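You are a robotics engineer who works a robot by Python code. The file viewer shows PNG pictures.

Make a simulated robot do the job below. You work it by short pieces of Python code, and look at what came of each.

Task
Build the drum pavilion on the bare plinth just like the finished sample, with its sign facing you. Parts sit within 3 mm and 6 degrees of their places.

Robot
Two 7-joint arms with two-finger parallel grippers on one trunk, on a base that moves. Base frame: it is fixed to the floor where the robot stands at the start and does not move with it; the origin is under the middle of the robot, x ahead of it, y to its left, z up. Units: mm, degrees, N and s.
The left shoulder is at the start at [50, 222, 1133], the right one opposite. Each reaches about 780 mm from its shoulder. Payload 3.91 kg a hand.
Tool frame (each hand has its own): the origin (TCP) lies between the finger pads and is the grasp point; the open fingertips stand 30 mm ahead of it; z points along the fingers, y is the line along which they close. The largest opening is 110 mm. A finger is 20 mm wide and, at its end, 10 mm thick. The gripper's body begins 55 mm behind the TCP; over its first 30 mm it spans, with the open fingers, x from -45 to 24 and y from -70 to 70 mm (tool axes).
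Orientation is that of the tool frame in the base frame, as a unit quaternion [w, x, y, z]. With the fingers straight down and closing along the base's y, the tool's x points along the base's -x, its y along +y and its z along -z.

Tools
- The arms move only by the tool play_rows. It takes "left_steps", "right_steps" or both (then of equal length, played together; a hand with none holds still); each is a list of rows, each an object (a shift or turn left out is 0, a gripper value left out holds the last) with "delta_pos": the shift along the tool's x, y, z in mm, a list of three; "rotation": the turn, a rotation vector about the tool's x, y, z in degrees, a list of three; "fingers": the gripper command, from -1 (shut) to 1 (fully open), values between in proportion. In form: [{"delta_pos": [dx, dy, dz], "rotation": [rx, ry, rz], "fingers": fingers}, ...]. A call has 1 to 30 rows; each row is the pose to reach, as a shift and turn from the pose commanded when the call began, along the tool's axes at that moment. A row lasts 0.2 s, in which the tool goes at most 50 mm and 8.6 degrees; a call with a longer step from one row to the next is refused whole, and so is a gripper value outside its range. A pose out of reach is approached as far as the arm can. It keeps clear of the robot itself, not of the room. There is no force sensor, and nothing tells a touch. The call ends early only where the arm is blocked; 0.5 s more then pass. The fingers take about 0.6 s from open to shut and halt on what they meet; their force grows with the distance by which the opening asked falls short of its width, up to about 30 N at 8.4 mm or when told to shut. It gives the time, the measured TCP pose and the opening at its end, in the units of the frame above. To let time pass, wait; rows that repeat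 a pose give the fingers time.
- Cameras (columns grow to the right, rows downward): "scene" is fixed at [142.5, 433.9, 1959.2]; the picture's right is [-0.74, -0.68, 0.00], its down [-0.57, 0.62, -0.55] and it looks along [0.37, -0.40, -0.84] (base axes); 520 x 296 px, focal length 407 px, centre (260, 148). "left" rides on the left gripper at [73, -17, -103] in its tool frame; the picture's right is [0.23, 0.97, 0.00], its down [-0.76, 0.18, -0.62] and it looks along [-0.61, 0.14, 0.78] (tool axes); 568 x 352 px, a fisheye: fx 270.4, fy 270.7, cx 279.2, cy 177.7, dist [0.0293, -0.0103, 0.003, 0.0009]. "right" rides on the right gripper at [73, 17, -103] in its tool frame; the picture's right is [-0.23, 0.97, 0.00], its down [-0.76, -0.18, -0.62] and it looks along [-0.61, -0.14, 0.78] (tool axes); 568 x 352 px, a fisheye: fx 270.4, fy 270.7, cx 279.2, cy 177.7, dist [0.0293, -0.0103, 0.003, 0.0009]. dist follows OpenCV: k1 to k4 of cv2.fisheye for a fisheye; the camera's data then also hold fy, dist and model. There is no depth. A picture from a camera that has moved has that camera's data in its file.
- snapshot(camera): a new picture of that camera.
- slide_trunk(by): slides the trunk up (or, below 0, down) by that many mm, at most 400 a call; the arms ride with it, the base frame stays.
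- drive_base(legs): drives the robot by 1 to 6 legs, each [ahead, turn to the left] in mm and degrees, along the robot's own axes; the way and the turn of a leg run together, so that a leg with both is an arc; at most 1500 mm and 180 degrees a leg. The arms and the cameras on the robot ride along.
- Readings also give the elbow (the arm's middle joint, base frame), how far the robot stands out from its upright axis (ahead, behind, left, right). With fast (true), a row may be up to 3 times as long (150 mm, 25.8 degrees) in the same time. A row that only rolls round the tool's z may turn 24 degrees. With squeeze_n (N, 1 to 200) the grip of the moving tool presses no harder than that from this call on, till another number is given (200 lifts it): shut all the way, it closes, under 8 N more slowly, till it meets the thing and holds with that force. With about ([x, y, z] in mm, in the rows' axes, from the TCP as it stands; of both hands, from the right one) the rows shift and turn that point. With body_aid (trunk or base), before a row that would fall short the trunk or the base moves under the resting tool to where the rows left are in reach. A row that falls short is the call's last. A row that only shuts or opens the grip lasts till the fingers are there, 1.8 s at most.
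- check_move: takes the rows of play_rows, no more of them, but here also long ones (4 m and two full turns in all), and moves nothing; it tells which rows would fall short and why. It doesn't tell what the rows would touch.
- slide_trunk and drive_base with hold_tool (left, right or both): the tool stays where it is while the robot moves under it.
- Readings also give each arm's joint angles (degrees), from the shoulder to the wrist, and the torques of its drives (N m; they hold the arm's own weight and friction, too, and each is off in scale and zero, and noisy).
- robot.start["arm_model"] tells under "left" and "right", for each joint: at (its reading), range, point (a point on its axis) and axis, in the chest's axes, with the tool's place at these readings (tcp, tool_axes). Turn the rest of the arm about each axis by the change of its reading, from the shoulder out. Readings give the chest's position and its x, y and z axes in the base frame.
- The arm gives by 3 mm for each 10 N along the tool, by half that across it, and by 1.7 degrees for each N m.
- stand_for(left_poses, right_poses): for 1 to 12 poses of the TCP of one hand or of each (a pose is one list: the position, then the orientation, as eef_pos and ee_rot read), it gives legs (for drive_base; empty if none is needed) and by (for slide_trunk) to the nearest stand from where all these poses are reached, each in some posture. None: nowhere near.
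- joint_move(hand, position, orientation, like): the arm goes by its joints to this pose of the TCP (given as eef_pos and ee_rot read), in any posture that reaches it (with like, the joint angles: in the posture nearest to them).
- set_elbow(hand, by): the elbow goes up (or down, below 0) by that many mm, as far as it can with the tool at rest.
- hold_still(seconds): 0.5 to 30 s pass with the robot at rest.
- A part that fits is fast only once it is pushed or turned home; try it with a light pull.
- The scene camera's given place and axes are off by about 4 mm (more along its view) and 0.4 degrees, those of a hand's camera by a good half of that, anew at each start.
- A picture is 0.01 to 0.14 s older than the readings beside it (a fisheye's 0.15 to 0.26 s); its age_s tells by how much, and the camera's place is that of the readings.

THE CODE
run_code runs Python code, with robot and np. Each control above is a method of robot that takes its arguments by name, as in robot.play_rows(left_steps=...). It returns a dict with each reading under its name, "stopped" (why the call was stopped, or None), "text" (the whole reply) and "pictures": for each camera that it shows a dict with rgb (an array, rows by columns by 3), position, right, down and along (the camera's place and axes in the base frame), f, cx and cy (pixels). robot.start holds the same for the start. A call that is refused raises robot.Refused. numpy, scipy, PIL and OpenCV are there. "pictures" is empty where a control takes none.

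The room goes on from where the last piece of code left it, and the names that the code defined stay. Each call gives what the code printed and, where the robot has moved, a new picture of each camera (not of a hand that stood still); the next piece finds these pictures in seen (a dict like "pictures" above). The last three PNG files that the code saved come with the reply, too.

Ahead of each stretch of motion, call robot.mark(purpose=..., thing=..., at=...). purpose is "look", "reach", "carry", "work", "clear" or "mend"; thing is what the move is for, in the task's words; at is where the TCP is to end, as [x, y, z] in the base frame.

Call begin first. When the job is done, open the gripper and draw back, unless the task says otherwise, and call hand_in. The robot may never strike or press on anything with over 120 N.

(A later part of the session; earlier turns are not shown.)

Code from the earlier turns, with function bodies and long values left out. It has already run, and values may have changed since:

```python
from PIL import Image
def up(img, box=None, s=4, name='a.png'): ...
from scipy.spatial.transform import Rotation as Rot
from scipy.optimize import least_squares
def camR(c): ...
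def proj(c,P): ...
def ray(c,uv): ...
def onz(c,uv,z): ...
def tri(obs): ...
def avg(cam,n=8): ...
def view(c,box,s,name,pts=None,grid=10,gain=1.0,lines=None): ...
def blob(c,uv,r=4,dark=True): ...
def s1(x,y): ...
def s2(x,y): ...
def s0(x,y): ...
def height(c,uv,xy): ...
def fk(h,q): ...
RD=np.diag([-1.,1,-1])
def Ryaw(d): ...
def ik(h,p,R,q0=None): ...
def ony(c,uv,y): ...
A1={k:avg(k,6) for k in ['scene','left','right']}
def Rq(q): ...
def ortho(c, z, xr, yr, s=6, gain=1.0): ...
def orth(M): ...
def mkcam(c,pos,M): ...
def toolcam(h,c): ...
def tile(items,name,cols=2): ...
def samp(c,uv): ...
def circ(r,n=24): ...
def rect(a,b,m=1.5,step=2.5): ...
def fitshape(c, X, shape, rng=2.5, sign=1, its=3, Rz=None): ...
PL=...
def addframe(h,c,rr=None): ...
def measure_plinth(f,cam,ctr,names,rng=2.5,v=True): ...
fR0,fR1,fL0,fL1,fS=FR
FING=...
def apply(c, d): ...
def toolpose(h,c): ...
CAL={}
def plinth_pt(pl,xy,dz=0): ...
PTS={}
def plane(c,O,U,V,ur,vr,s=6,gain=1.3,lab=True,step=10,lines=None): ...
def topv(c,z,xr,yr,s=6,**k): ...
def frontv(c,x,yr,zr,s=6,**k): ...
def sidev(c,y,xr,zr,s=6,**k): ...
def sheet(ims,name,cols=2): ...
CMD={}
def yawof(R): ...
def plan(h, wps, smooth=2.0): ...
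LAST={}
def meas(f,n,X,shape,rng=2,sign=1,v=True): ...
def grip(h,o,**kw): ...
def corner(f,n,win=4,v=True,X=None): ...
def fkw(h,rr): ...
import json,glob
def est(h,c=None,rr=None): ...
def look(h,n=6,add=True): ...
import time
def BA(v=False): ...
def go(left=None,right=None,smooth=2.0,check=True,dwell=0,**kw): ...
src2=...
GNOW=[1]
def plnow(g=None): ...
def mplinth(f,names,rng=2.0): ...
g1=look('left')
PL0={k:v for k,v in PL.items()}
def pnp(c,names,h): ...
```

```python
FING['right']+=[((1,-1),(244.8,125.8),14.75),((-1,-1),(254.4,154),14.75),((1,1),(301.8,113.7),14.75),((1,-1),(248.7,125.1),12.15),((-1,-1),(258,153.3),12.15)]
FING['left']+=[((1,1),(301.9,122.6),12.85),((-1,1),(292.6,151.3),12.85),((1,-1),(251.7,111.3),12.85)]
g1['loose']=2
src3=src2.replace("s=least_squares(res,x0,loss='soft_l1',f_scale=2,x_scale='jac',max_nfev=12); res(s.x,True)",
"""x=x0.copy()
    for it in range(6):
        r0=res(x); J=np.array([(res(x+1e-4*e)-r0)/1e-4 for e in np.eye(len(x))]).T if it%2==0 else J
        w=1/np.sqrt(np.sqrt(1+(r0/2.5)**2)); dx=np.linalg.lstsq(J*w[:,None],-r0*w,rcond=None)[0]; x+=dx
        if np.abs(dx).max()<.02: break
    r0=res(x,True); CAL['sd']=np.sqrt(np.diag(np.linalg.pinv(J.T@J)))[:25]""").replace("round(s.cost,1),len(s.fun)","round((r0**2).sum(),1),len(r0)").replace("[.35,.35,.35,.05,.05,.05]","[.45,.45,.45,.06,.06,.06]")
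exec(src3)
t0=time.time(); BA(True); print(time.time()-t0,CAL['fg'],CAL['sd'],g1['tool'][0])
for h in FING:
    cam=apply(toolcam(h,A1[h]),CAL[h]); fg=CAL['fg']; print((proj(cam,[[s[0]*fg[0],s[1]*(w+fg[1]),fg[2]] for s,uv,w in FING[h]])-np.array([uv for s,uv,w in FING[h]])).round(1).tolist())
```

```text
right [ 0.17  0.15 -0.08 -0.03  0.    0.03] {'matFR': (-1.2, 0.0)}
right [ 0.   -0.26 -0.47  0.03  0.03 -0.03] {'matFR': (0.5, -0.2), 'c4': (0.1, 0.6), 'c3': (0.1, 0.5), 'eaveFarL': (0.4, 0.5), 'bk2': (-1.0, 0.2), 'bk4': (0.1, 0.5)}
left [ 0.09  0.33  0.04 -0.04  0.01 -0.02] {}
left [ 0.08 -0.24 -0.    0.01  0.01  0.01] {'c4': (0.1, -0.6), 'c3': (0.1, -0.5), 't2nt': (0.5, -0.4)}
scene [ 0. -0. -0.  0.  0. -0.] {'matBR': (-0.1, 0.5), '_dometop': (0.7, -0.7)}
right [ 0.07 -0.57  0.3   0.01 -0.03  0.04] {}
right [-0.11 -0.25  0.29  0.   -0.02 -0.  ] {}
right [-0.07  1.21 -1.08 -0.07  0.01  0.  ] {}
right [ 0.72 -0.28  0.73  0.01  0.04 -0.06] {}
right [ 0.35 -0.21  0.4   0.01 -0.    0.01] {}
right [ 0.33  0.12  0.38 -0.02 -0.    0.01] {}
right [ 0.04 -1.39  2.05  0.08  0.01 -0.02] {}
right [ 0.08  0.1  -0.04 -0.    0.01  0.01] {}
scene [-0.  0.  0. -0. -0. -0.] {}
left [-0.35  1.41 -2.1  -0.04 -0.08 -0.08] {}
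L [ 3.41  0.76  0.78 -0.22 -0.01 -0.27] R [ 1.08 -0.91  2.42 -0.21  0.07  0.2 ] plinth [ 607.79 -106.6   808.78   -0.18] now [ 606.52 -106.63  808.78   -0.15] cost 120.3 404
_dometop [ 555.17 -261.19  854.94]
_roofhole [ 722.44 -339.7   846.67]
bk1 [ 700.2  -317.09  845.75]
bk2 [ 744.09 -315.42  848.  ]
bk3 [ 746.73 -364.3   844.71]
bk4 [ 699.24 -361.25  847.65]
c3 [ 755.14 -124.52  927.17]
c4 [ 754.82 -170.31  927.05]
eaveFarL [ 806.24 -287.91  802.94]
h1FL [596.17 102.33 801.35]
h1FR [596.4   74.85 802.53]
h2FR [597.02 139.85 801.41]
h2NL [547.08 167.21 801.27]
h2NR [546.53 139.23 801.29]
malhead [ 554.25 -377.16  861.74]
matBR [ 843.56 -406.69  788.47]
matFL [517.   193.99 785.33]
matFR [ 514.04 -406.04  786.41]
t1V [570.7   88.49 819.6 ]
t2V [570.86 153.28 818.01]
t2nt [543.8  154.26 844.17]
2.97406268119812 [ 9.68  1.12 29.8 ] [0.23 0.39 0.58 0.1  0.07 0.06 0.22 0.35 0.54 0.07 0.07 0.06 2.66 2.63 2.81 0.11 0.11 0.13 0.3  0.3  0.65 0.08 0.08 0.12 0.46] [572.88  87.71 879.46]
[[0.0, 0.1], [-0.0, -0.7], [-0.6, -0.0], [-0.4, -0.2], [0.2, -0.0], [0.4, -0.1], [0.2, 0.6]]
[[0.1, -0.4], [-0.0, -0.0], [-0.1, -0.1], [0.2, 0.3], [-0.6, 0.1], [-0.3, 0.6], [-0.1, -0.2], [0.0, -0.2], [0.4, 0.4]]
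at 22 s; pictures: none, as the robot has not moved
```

```python
go(left=[((570.6,89.1,837.3),None,20,14)],smooth=1.5)
grip('left',0)
g2=look('left'); mplinth(g2,['FL','BL','sL'],2.5)
for n in ('matFL','h2NL'): corner(g2,n,3)
BA(); print(g2['tool'][0],g2['d'])
view(g2['c'],(200,20,420,230),5,'l.png',gain=1.3,grid=10)
```

```text
left rows 5 t 23.5 pos [570.4, 89.3, 835.6] err [-0.2  0.2 -1.7] rot [ 0.   -0.23  0.11] open 20.2 q [91.0, 31.1, -112.0, 117.7, -99.8, 70.6, -91.6] tq [11.81, -0.14, 5.09, 1.21, 0.02, -0.16, 0.05] stopped None
left grip t 24.1 pos [570.4, 89.3, 835.6] err [-0.2  0.2 -1.7] open 7.2 None
left tool [570.35  89.31 836.14] [-0.06 -0.25  0.11] minus cmd [-0.25  0.21 -1.16] torq [12.05, 0.02, 5.21, 1.23, 0.04, -0.07, 0.01]
left FL [-0.84 -0.45] 0.26 0.07 | left BL [-1.17  0.28] 0.55 0.86 | left sL [-0.73 -0.65] -0.06 0.15 | 
matFL [449.18  86.29] [451.32  86.48]
h2NL [407.81 125.07] [410.58 125.21]
L [ 3.38  0.59  0.9  -0.29 -0.01 -0.29] R [ 1.02 -0.9   2.38 -0.22  0.1   0.21] plinth [ 607.76 -106.46  808.89   -0.17] now [ 606.31 -106.68  808.89   -0.12] cost 140.8 420
[571.07  89.15 835.9 ] [-0.29  0.24  0.6  -0.06 -0.01 -0.03]
at 24 s; pictures: scene, left, l.png
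```

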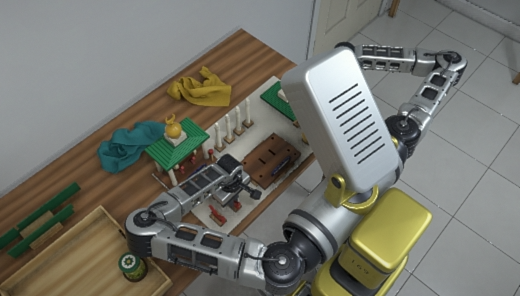

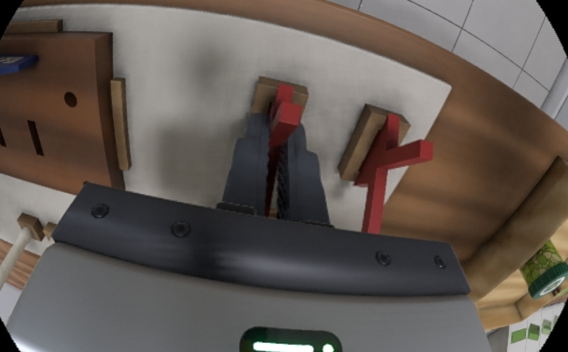

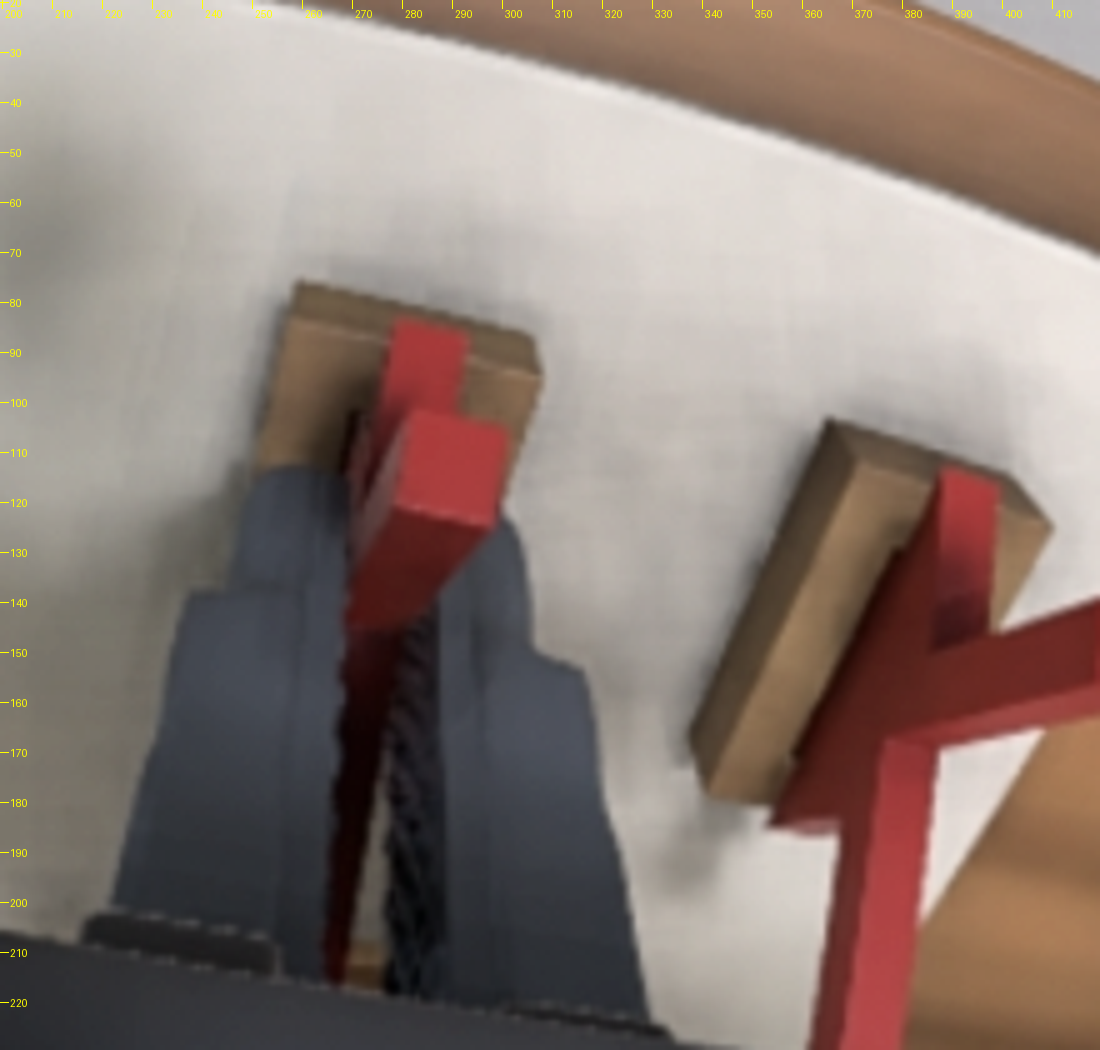

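```python
g2['obs'].pop('BL',None)
robot.mark(purpose='carry',thing='trestle (drum stand)',at=[606.3,-130.7,843.5])
go(left=[((570.6,89.1,862),None,None,13),((578,65,892),None,None,30),((605.9,-130.5,890),-0.2,None,45),((605.9,-130.5,868),None,None,14),((605.9,-130.5,859.5),None,None,6)],dwell=2)
g3=look('left'); mplinth(g3,['FL','FR','sL'],2.5)
view(g3['c'],(140,0,460,230),4,'l.png',gain=1.5,grid=10)
```

```text
left rows 15 t 27.2 pos [605.8, -129.5, 858.4] err [-0.1  1.  -1.1] rot [-0.11 -0.23 -0.34] open 7.2 q [88.2, -10.6, -103.8, 75.4, -88.6, 76.4, -94.2] tq [13.3, -0.07, 5.69, 0.24, 0.12, -0.12, 0.04] stopped None
left tool [ 605.88 -130.22  858.59] [-0.07 -0.25 -0.33] minus cmd [-0.02  0.28 -0.91] torq [13.3, -0.07, 5.69, 0.24, 0.12, -0.12, 0.04]
left FL [0.2  0.59] 0.22 0.08 | left FR [0.18 0.29] 0.35 0.08 | left sL [0.24 0.4 ] 0.02 0.14 |
at 27 s; pictures: scene, left, l.png
```

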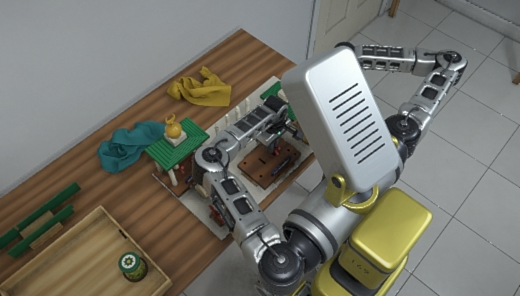

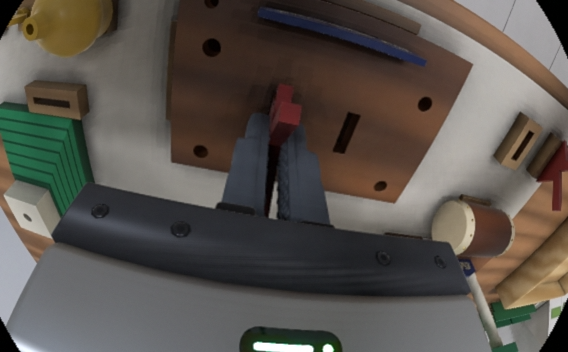

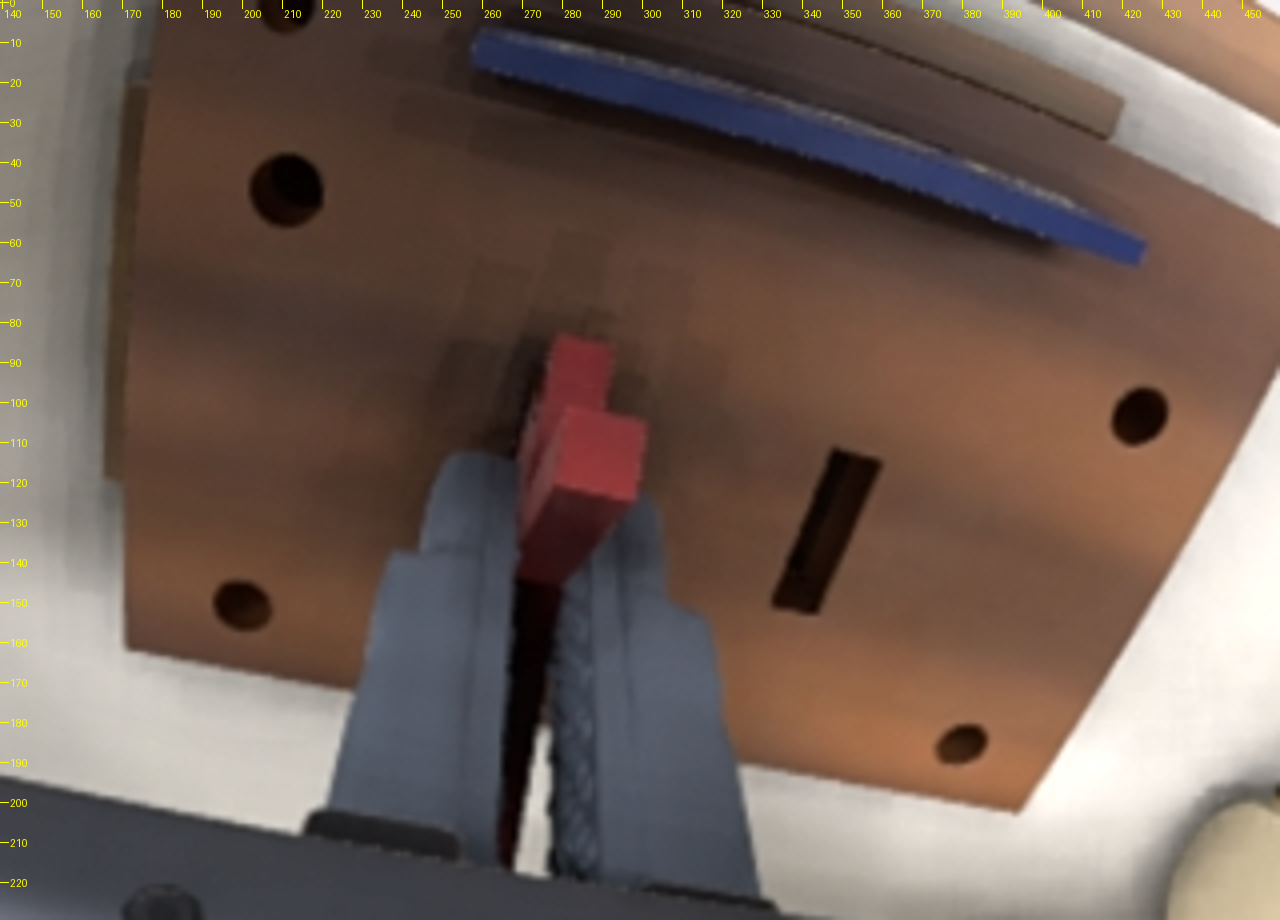

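```python
mplinth(g3,['FL','FR','sL','BL','BR'],2)
BA(); p,R=g3['tool']; print('tool',p,yawof(R),g3['d'],'slot',plinth_pt(plnow(),(0,-24)))
def tcam(h): return apply(toolcam(h,A1[h]),CAL[h])
tc=tcam('left')
def onplane(c,uv,ax,val):
    d=ray(c,uv); return c['position']+d*((val-c['position'][ax])/d[:,ax])[:,None]
for zz in (28,30,32.6): print(zz,onplane(tc,[(278.3,83.2),(293.3,86.2)],2,zz))
print('tip',p+R@[0,0,46.6])
sheet([topv(g3['cam'],808.9,(560,650),(-185,-60),8,gain=2.5,step=10)],'a.png',1)
```

```text
left FL [0.2  0.59] 0.22 0.08 | left FR [0.18 0.29] 0.35 0.08 | left sL [0.24 0.41] 0.02 0.14 | left BL [0.29 0.4 ] 0.18 0.12 | left BR [0.29 0.07] 0.21 0.08 | 
L [ 3.36  0.73  0.96 -0.23  0.01 -0.31] R [ 1.01 -0.9   2.3  -0.22  0.1   0.2 ] plinth [ 607.71 -106.42  809.01   -0.16] now [ 606.3  -106.58  809.01   -0.13] cost 133.2 434
tool [ 605.79 -130.38  858.44] [-0.07 -0.26 -0.33] [-0.14 -0.2   0.03 -0.01 -0.    0.  ] slot [ 606.25 -130.58  809.01]
28 [[29.2  -4.07 28.  ]
 [29.43  3.61 28.  ]]
30 [[28.53 -3.93 30.  ]
 [28.76  3.87 30.  ]]
32.6 [[27.67 -3.74 32.6 ]
 [27.9   4.21 32.6 ]]
tip [ 606.   -130.44  811.85]
at 27 s; pictures: a.png
```

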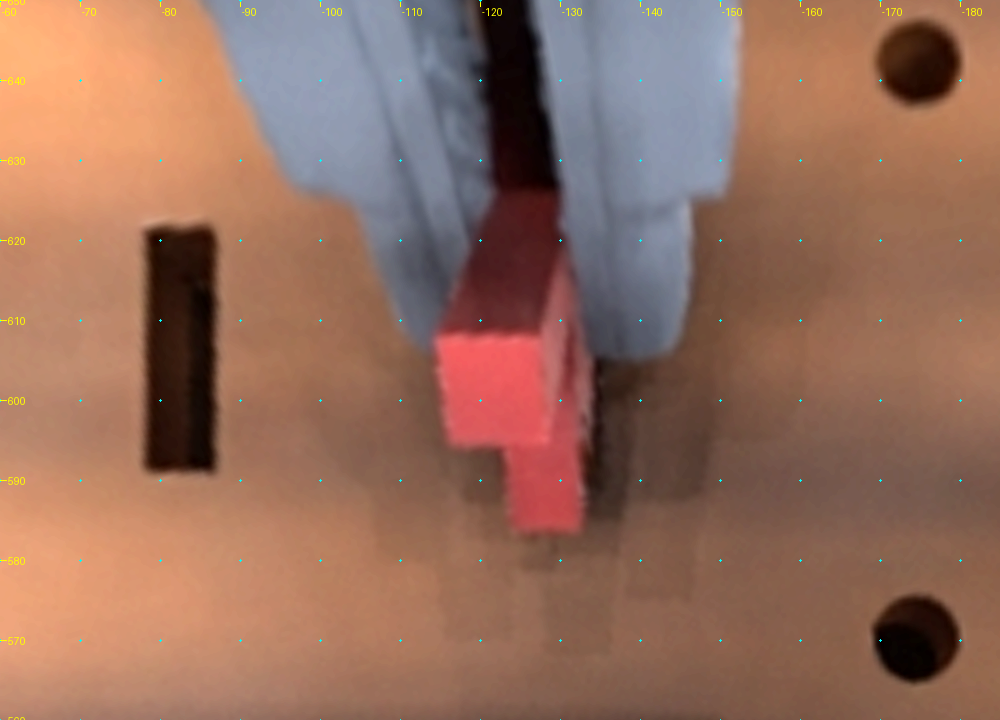

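```python
def zerr(h): 
    p,R=est(h); return p[2]-CMD[h][0][2]
go(left=[((606.1,-130.7,852),None,None,4)],smooth=1)
e=zerr('left'); print('zerr',e)
if e<0.8:
    go(left=[((606.1,-130.7,842.3),None,None,4)],smooth=1); print('zerr',zerr('left'))
g4=look('left',add=False)
```

```text
left rows 3 t 28.3 pos [606.8, -130.8, 851.2] err [ 0.7 -0.1 -0.8] rot [-0.11 -0.23 -0.34] open 7.2 q [87.4, -10.7, -104.4, 74.8, -89.1, 75.8, -94.4] tq [12.86, -0.76, 5.14, 0.26, 0.01, -0.14, 0.05] stopped None
zerr -0.790389142800791
left rows 4 t 29.3 pos [607.3, -130.2, 842.5] err [1.2 0.5 0.2] rot [-0.11 -0.23 -0.34] open 7.2 q [86.5, -11.0, -105.1, 74.1, -89.7, 75.1, -94.6] tq [13.12, -1.1, 5.39, 0.23, 0.04, -0.12, 0.03] stopped None
zerr 1.1608881802648057
left tool [ 607.03 -130.2   843.46] [-0.09 -0.25 -0.28] minus cmd [0.93 0.5  1.16] torq [13.12, -1.1, 5.39, 0.23, 0.04, -0.12, 0.03]
at 29 s; pictures: scene, left
```

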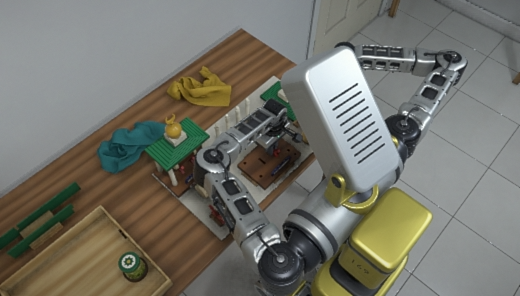

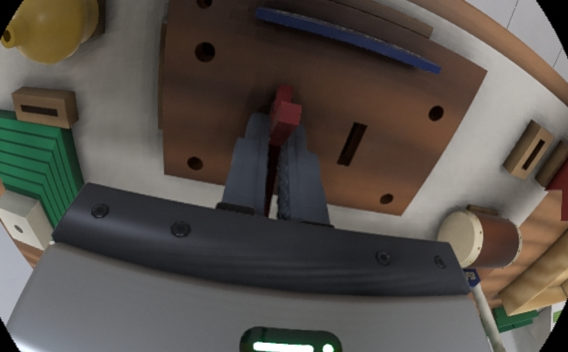

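```python
robot.mark(purpose='clear',thing='trestle (drum stand)',at=[606,-130.7,892])
grip('left',20)
robot.mark(purpose='reach',thing='second trestle',at=[571.4,153.4,836])
go(left=[((606.1,-130.7,885),None,None,20),((602,-100,905),None,None,35),((570.9,153.4,900),0,None,48),((570.9,153.4,860),None,None,20),((570.9,153.4,837.3),None,None,12)])
grip('left',0)
g5=look('left'); g5['g']=2
for n in ('matFL','h1NL','h2NL'):
    if n in PTS: corner(g5,n,3)
view(g5['c'],(120,20,420,230),4,'l.png',gain=1.3,grid=10)
d=np.abs(g5['c']['rgb'].astype(int)-g2['c']['rgb']).astype(np.uint8)
tile([(g2['c'],(255,70,315,150),9,dict(gain=1.4)),(g5['c'],(255,70,315,150),9,dict(gain=1.4))],'a.png')
```

```text
left grip t 29.9 pos [607.3, -130.2, 842.4] err [1.2 0.5 0.1] open 19.9 None
left rows 15 t 33.2 pos [571.6, 153.5, 836.3] err [ 0.7  0.1 -1. ] rot [-0.11 -0.11  0.11] open 19.9 q [91.3, 44.3, -112.8, 122.3, -101.3, 71.2, -100.0] tq [11.01, -0.12, 4.97, 1.32, 0.02, -0.12, -0.03] stopped None
left grip t 33.8 pos [571.6, 153.5, 836.3] err [ 0.7  0.1 -1. ] open 7.2 None
left tool [570.87 153.57 836.66] [-0.01 -0.11  0.19] minus cmd [-0.03  0.17 -0.64] torq [11.16, -0.26, 4.87, 1.46, 0.11, -0.05, 0.02]
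matFL [365.24  51.49] [365.49  51.58]
h2NL [308.4   95.67] [309.78  94.1 ]
at 34 s; pictures: scene, left, l.png, a.png
```

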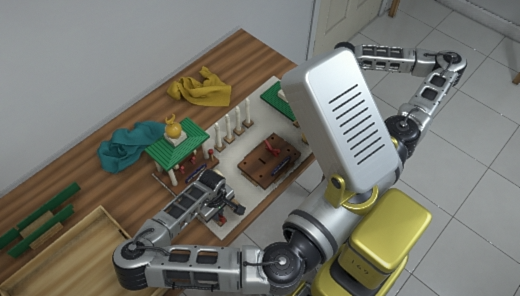

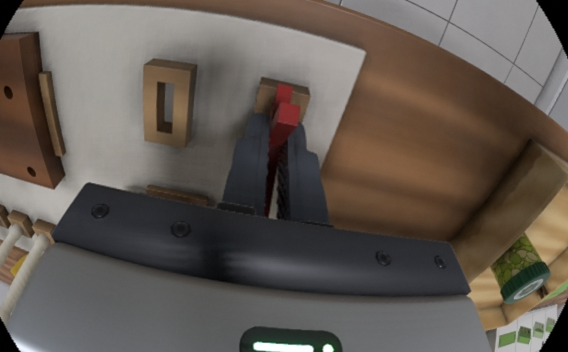

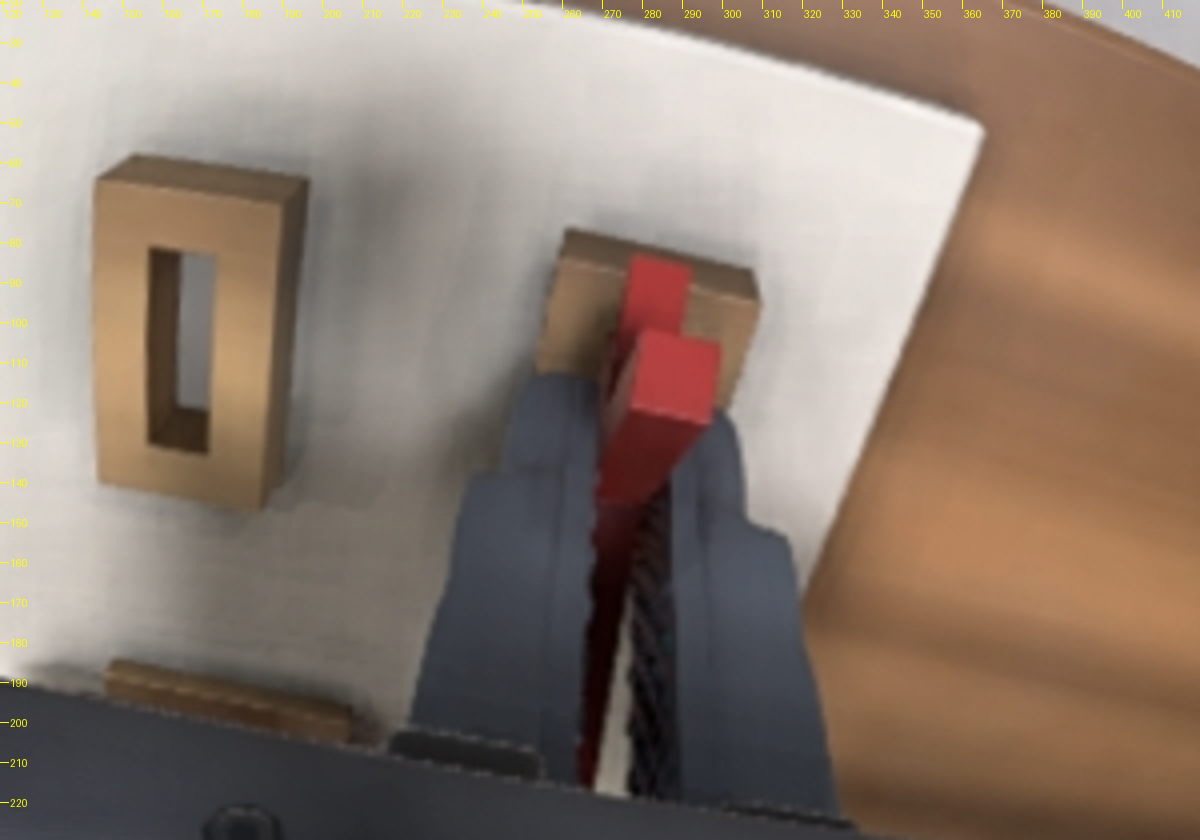

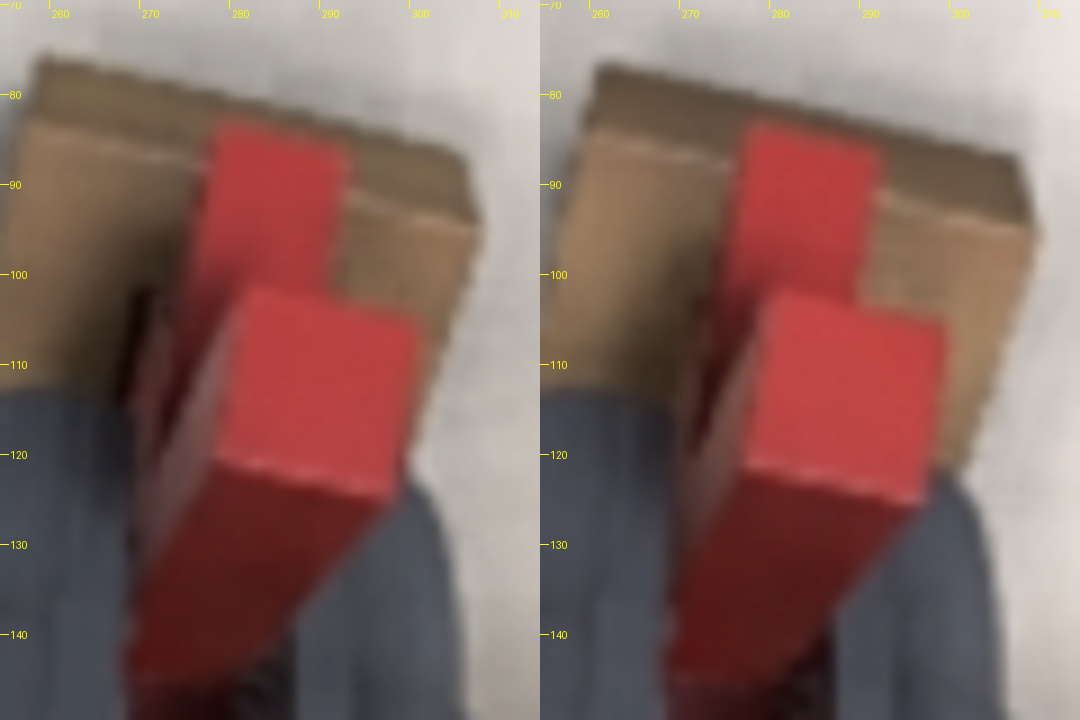

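```python
g5['obs'].pop('h2NL',None)
robot.mark(purpose='carry',thing='second trestle',at=[606.3,-82.6,844])
go(left=[((570.9,153.4,862),None,None,13),((578,130,892),None,None,30),((605.9,-82.7,890),-0.1,None,45),((605.9,-82.7,868),None,None,14),((605.9,-82.7,860),None,None,6)],dwell=2)
GNOW[0]=2
g6=look('left'); mplinth(g6,['FL','FR','BL','mal'],2.5)
view(g6['c'],(100,0,420,230),4,'l.png',gain=1.5,grid=10)
def report(f,tip,target):
    p,R=f['tool']; t=p+R@np.array(tip,float); T=plinth_pt(plnow(),target); print('tool',p,yawof(R),'d',f['d'],'\n tip',t,'target',T,'move',(T-t))
    return T-t
g6['obs'].pop('mal')
BA(); report(g6,[0,0,46.6],(0,24))
```

```text
left rows 15 t 36.9 pos [605.9, -81.9, 859.3] err [ 0.   0.8 -0.7] rot [-0.11 -0.11  0.11] open 7.2 q [89.4, -1.2, -104.0, 86.2, -89.7, 76.0, -92.3] tq [13.81, -0.36, 5.94, 0.19, 0.15, -0.09, -0.03] stopped None
left tool [606.54 -82.23 858.8 ] [-0.06 -0.06  0.14] minus cmd [ 0.64  0.47 -1.2 ] torq [13.81, -0.36, 5.94, 0.19, 0.15, -0.09, -0.03]
left FL [-0.16  0.04] 0.29 0.08 | left FR [-0.07  0.06] 0.28 0.07 | left BL [-0.9  1.4] -1.12 0.8 | numpy/_core/fromnumeric.py:3860: RuntimeWarning: Mean of empty slice.
  return _methods._mean(a, axis=axis, dtype=dtype,
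numpy/_core/_methods.py:144: RuntimeWarning: invalid value encountered in scalar divide
  ret = ret.dtype.type(ret / rcount)
left mal [0. 0.] 0.0 nan | 
L [ 3.34  0.68  0.95 -0.25  0.01 -0.3 ] R [ 1.   -0.89  2.3  -0.22  0.1   0.2 ] plinth [ 607.69 -106.39  809.02   -0.16] now [ 606.24 -106.26  809.02    0.08] cost 210.7 457
tool [606.69 -82.23 858.81] [-0.05 -0.07  0.14] d [-0.04  0.08  0.08 -0.02  0.    0.  ] 
 tip [606.75 -82.27 812.21] target [606.21 -82.26 809.02] move [-0.54  0.01 -3.18]
at 37 s; pictures: scene, left, l.png
```

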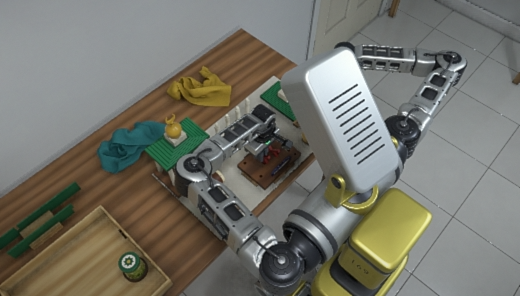

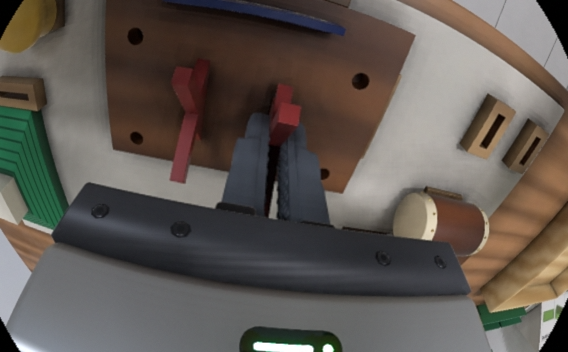

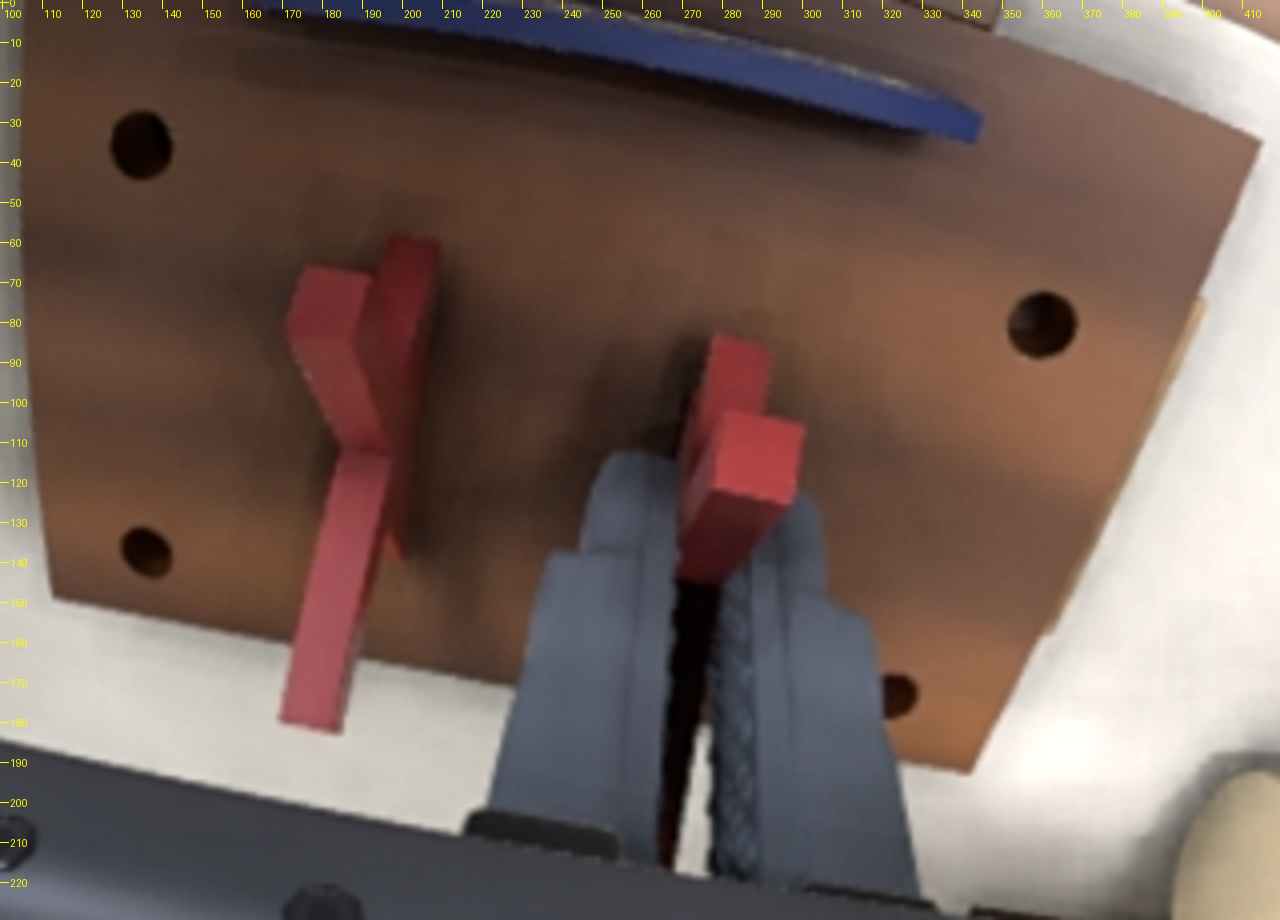

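```python
def mplinth(f,names=None,rng=2.0):
    f.setdefault('g',GNOW[0]); pl=plnow(f['g']); Rz=Rot.from_euler('z',pl[3],degrees=True).as_matrix()
    for n in names:
        f['obs'].pop(n,None)
        X0=plinth_pt(pl,PL[n][0]); uv=proj(f['cam'],X0)[0]
        if uv.min()<6 or uv[0]>560: continue
        X,g,e=fitshape(f['cam'],X0,PL[n][1],rng=rng,its=4,Rz=Rz); ok=(e<.3 and abs(g)<.6) or f['h']=='scene'
        if ok: f['obs'][n]=proj(f['cam'],X)[0]
        print(n,(X-X0).round(2)[:2],round(g,2),round(e,2),'' if ok else 'REJECTED',end=' | ')
    print()
mplinth(g6,['FL','FR','BL','BR']); BA(); m=report(g6,[0,0,46.6],(0,24))
c=CMD['left'][0]; xy=c[:2]+m[:2]+[-0.2,0]; print(xy)
if np.abs(m[:2]).max()<1.2:
    go(left=[((*xy,852),None,None,4)],smooth=1)
    e=zerr('left'); print('zerr',e)
    if e<0.8:
        go(left=[((*xy,842.6),None,None,4)],smooth=1); print('zerr',zerr('left'))
```

```text
FL [ 0.32 -0.15] 0.29 0.08  | FR [-0.11 -0.09] 0.27 0.07  | BL [-0.4   0.92] -1.11 0.75 REJECTED | BR [-0.25 -0.47] 0.18 0.09  | 
L [ 3.36  0.73  0.97 -0.23  0.   -0.31] R [ 1.01 -0.89  2.31 -0.22  0.1   0.2 ] plinth [ 607.68 -106.41  809.     -0.16] now [ 606.32 -106.55  809.     -0.13] cost 135.2 457
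tool [606.67 -82.22 858.83] [-0.06 -0.07  0.14] d [-0.01  0.1   0.06 -0.01 -0.   -0.  ] 
 tip [606.72 -82.27 812.23] target [606.38 -82.55 809.  ] move [-0.34 -0.28 -3.23]
[605.36 -82.98]
left rows 4 t 37.9 pos [606.9, -82.9, 851.7] err [ 1.5  0.1 -0.3] rot [-0.11 -0.11  0.11] open 7.2 q [88.7, -1.4, -104.6, 85.7, -90.3, 75.4, -92.4] tq [13.33, -0.35, 5.54, 0.33, 0.07, -0.09, 0.04] stopped None
zerr -0.4446786967788512
left rows 4 t 39.0 pos [606.8, -81.6, 842.4] err [ 1.4  1.4 -0.2] rot [-0.11 -0.11  0.11] open 7.2 q [87.7, -1.6, -105.4, 85.2, -91.1, 74.6, -92.5] tq [12.96, -0.58, 5.51, 0.33, 0.04, -0.13, 0.02] stopped None
zerr -0.3621278291914223
at 39 s; pictures: scene, left
```

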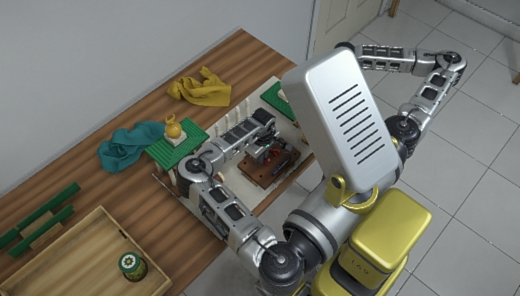

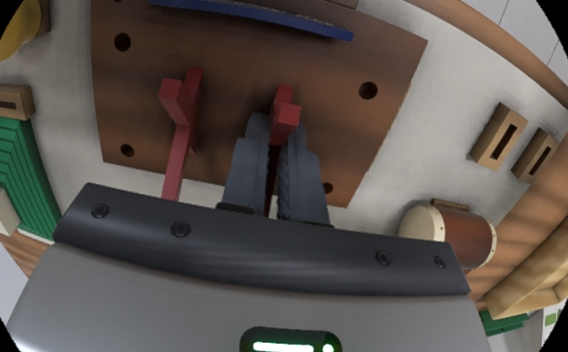

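```python
g7=look('left'); g7['loose']=2; mplinth(g7,['FL','FR','BR']); BA(); print(g7['tool'][0])
pl=plnow()
ims=[sidev(g6['cam'],pl[1]-24+4,(565,650),(800,865),8,gain=2.2),sidev(g7['cam'],pl[1]-24+4,(565,650),(800,865),8,gain=2.2),sidev(g1['cam'],153.4-4,(530,615),(792,857),8,gain=2),sidev(g2['cam'],153.4-4,(530,615),(792,857),8,gain=2)]
sheet(ims,'a.png',2)
```

```text
left tool [606.88 -82.03 842.24] [ 0.01 -0.09  0.14] minus cmd [ 1.53  0.95 -0.36] torq [12.96, -0.58, 5.51, 0.33, 0.04, -0.13, 0.02]
FL [-0.01  0.11] 0.27 0.08  | FR [0.08 0.97] 0.26 0.07  | BR [-0.46  0.82] 0.14 0.14  | 
L [ 3.36  0.75  0.96 -0.22  0.01 -0.31] R [ 1.01 -0.89  2.33 -0.21  0.1   0.2 ] plinth [ 607.68 -106.42  808.96   -0.16] now [ 606.36 -106.47  808.96   -0.13] cost 137.5 469
[606.69 -82.38 842.98]
at 39 s; pictures: a.png
```

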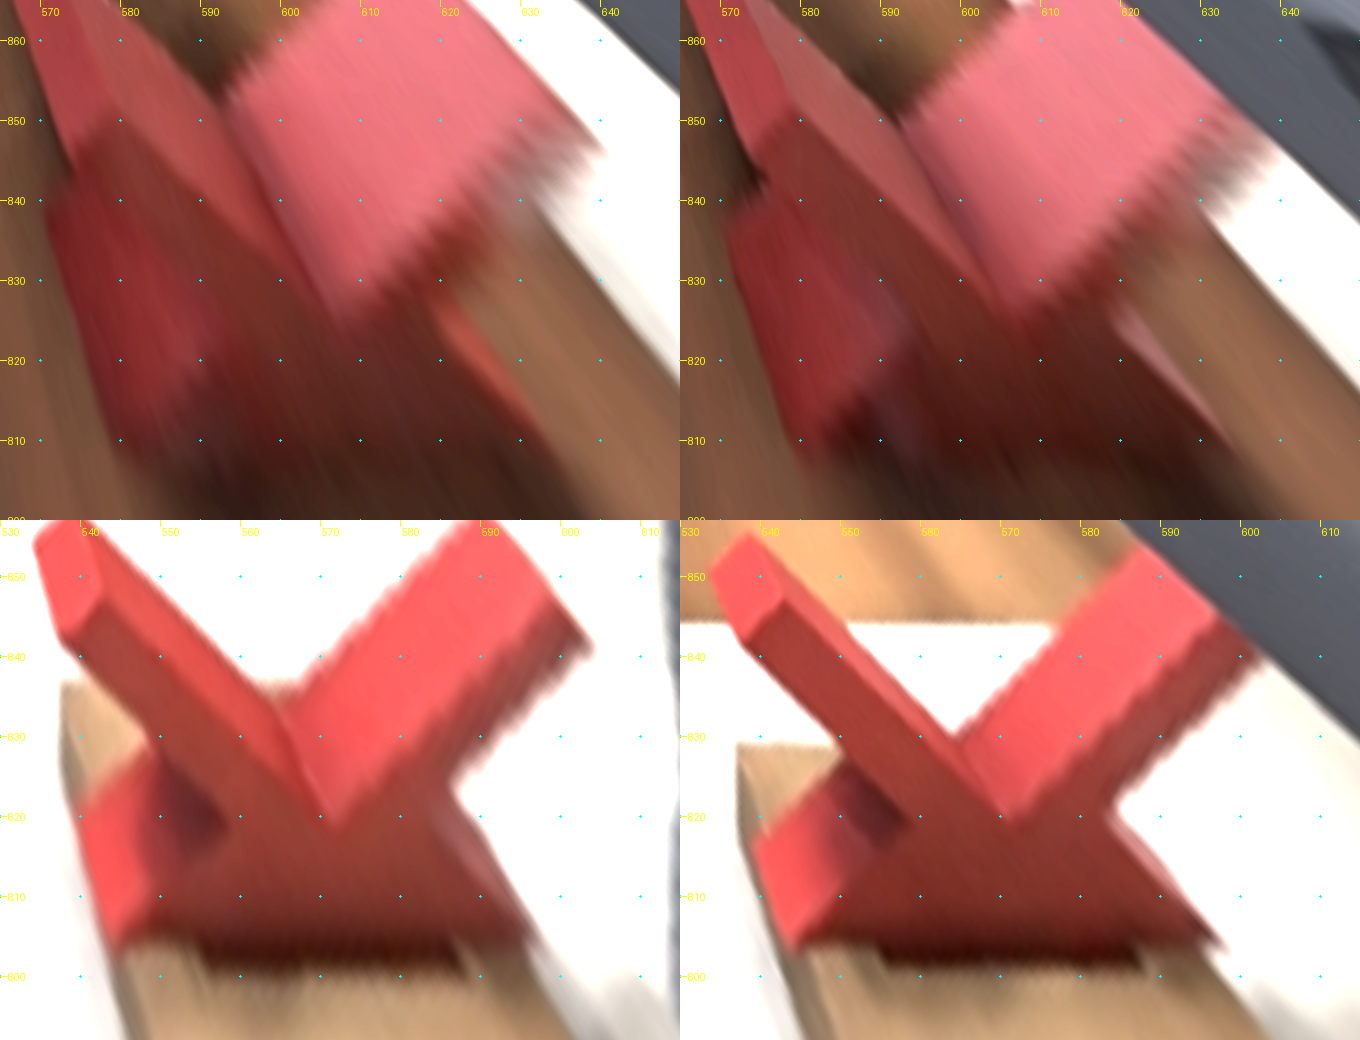

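```python
sheet([sidev(f['cam'],51,(615,715),(780,870),6,gain=1.3) for f in (fR1,g3,g6,g7)],'a.png',2)
sheet([topv(fL1['cam'],z,(620,710),(35,145),6,gain=1.1) for z in (822,845)],'b.png',2)
```

```text
at 39 s; pictures: a.png, b.png
```

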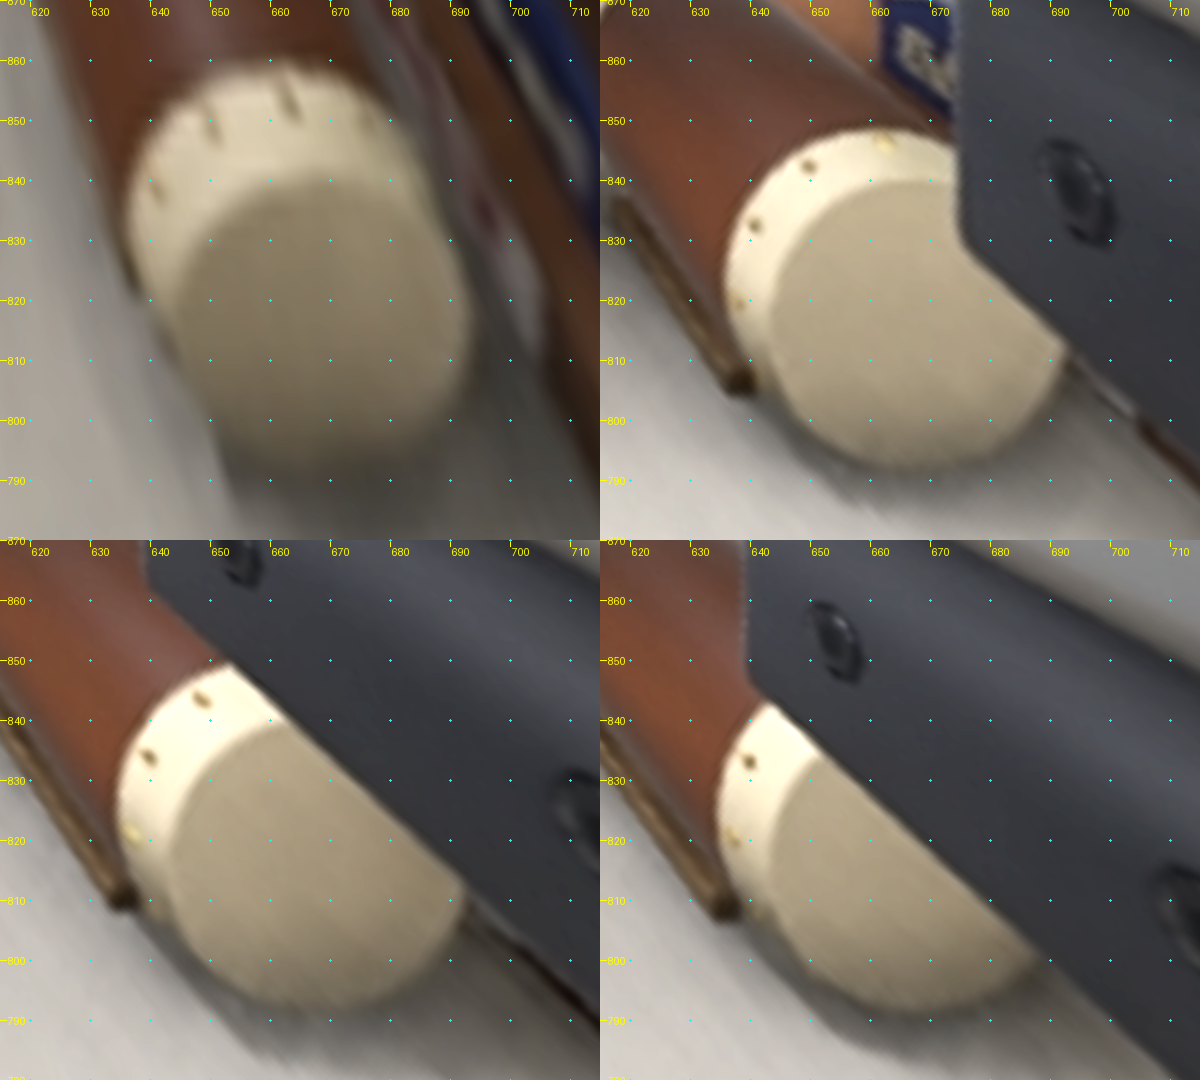

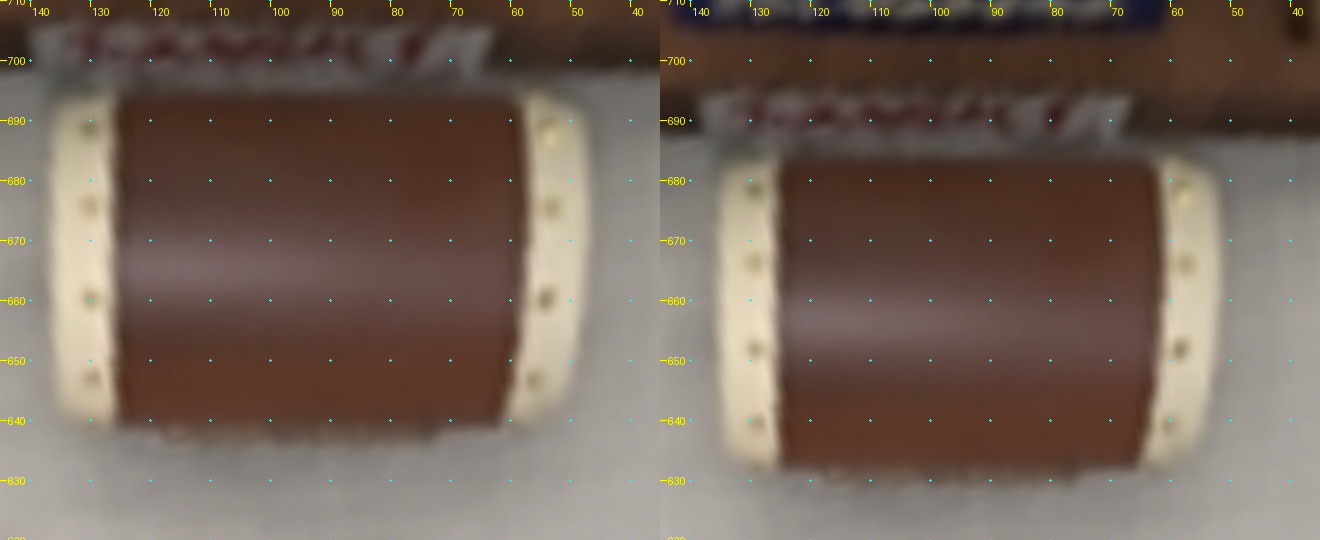

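```python
robot.mark(purpose='clear',thing='second trestle',at=[606,-82.6,890])
grip('left',20)
RT=Rot.from_euler('y',-10,degrees=True).as_matrix()@RD; print(RT[:,2])
ax=RT[:,2]; DC=np.array([668.5,93.3,816]); G=DC-ax*20
robot.mark(purpose='reach',thing='drum',at=G.tolist())
x0,y0=CMD['left'][0][:2]
go(left=[((x0,y0,888),None,None,20),((612,-55,908),None,40,35),(G-ax*75,RT,108,42),(G-ax*48,None,None,16)],dwell=2)
g8=look('left')
view(g8['c'],(100,0,460,230),3.6,'l.png',gain=1.4,grid=10)
sheet([topv(g8['cam'],z,(620,720),(30,160),5,gain=1.1) for z in (816,838)],'b.png',2)
```

```text
left grip t 39.6 pos [606.8, -81.5, 842.2] err [ 1.4  1.5 -0.4] open 20.2 None
[ 0.17  0.   -0.98]
left rows 13 t 42.3 pos [655.6, 93.3, 881.9] err [-1.1  0.  -1.1] rot [-0.11 -9.98  0.  ] open 107.3 q [95.0, 31.1, -107.7, 108.6, -101.0, 72.3, -100.0] tq [13.72, -0.7, 5.81, 0.8, -0.03, -0.08, 0.03] stopped None
left tool [655.95  93.59 882.08] [-0.02 -9.96 -0.  ] minus cmd [-0.74  0.29 -0.89] torq [13.72, -0.7, 5.81, 0.8, -0.03, -0.08, 0.03]
at 42 s; pictures: scene, left, l.png, b.png
```

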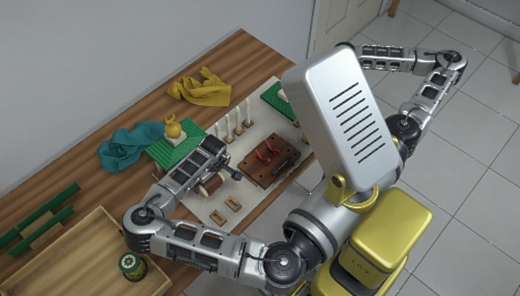

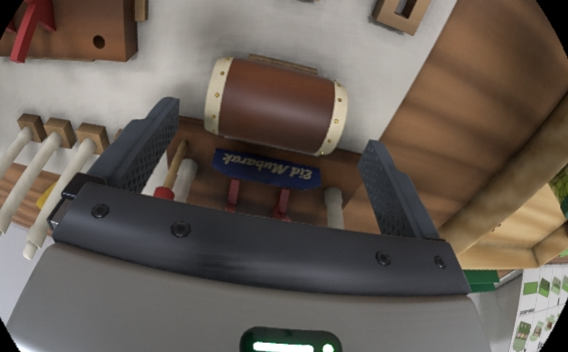

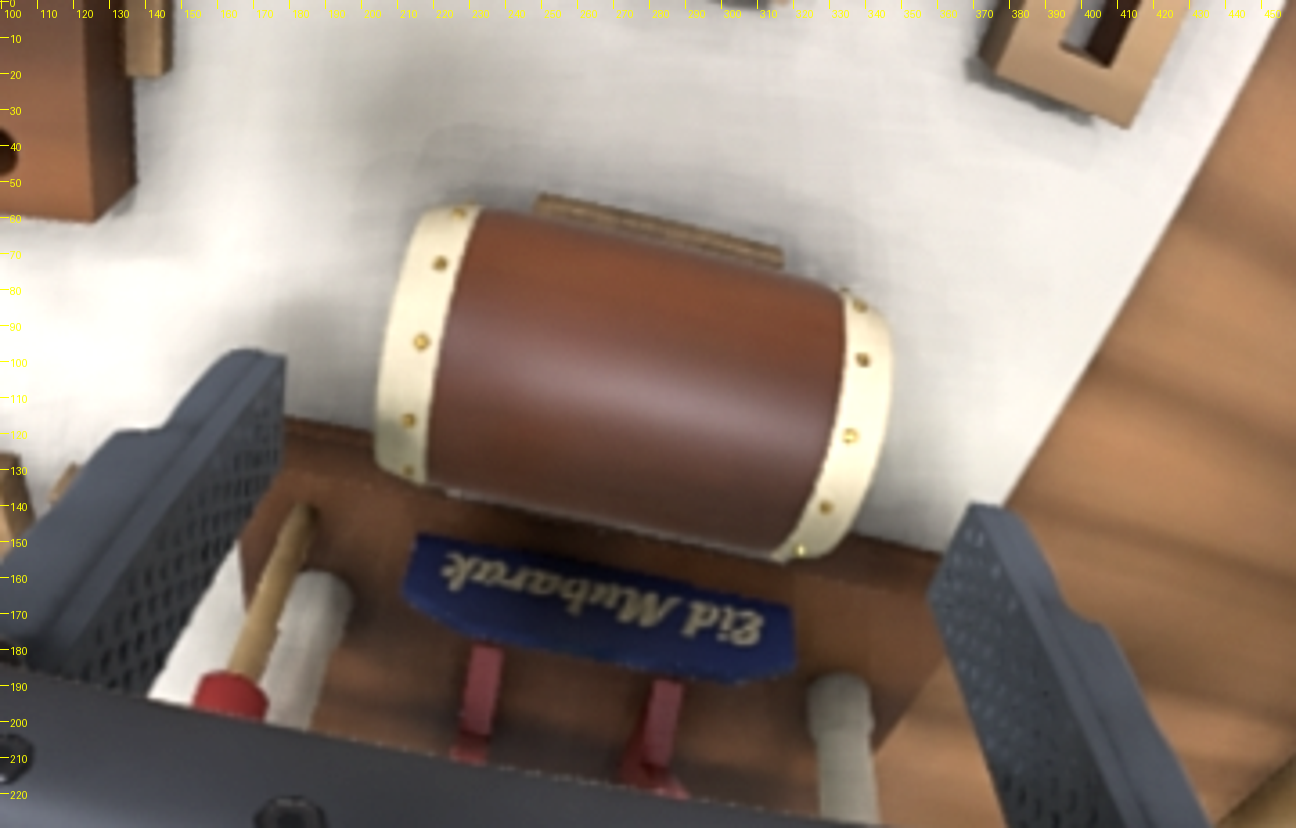

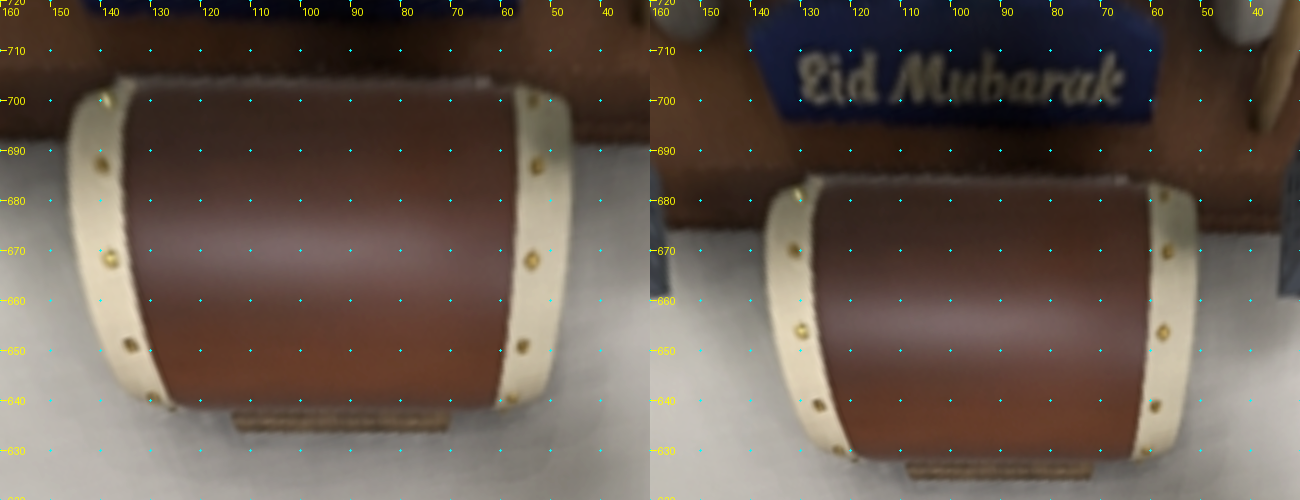

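```python
go(left=[(G+[0.5,0,0.8],None,None,14)],smooth=1.5)
grip('left',60)
g9=look('left')
view(g9['c'],(100,0,460,230),3.6,'l.png',gain=1.4,grid=10)
```

```text
left rows 5 t 43.8 pos [665.6, 93.3, 835.9] err [ 0.1  0.  -0.6] rot [-0.11 -9.98  0.  ] open 107.3 q [89.7, 29.2, -110.2, 103.8, -105.8, 68.1, -100.7] tq [13.85, -0.05, 5.48, 1.2, -0.05, -0.1, 0.06] stopped None
left grip t 44.3 pos [665.7, 93.3, 836.0] err [ 0.2  0.  -0.5] open 83.5 None
left tool [665.82  93.03 835.99] [ -0.05 -10.08  -0.07] minus cmd [ 0.29 -0.27 -0.5 ] torq [13.38, 0.52, 5.58, 1.07, -0.03, -0.14, 0.0]
at 44 s; pictures: scene, left, l.png
```

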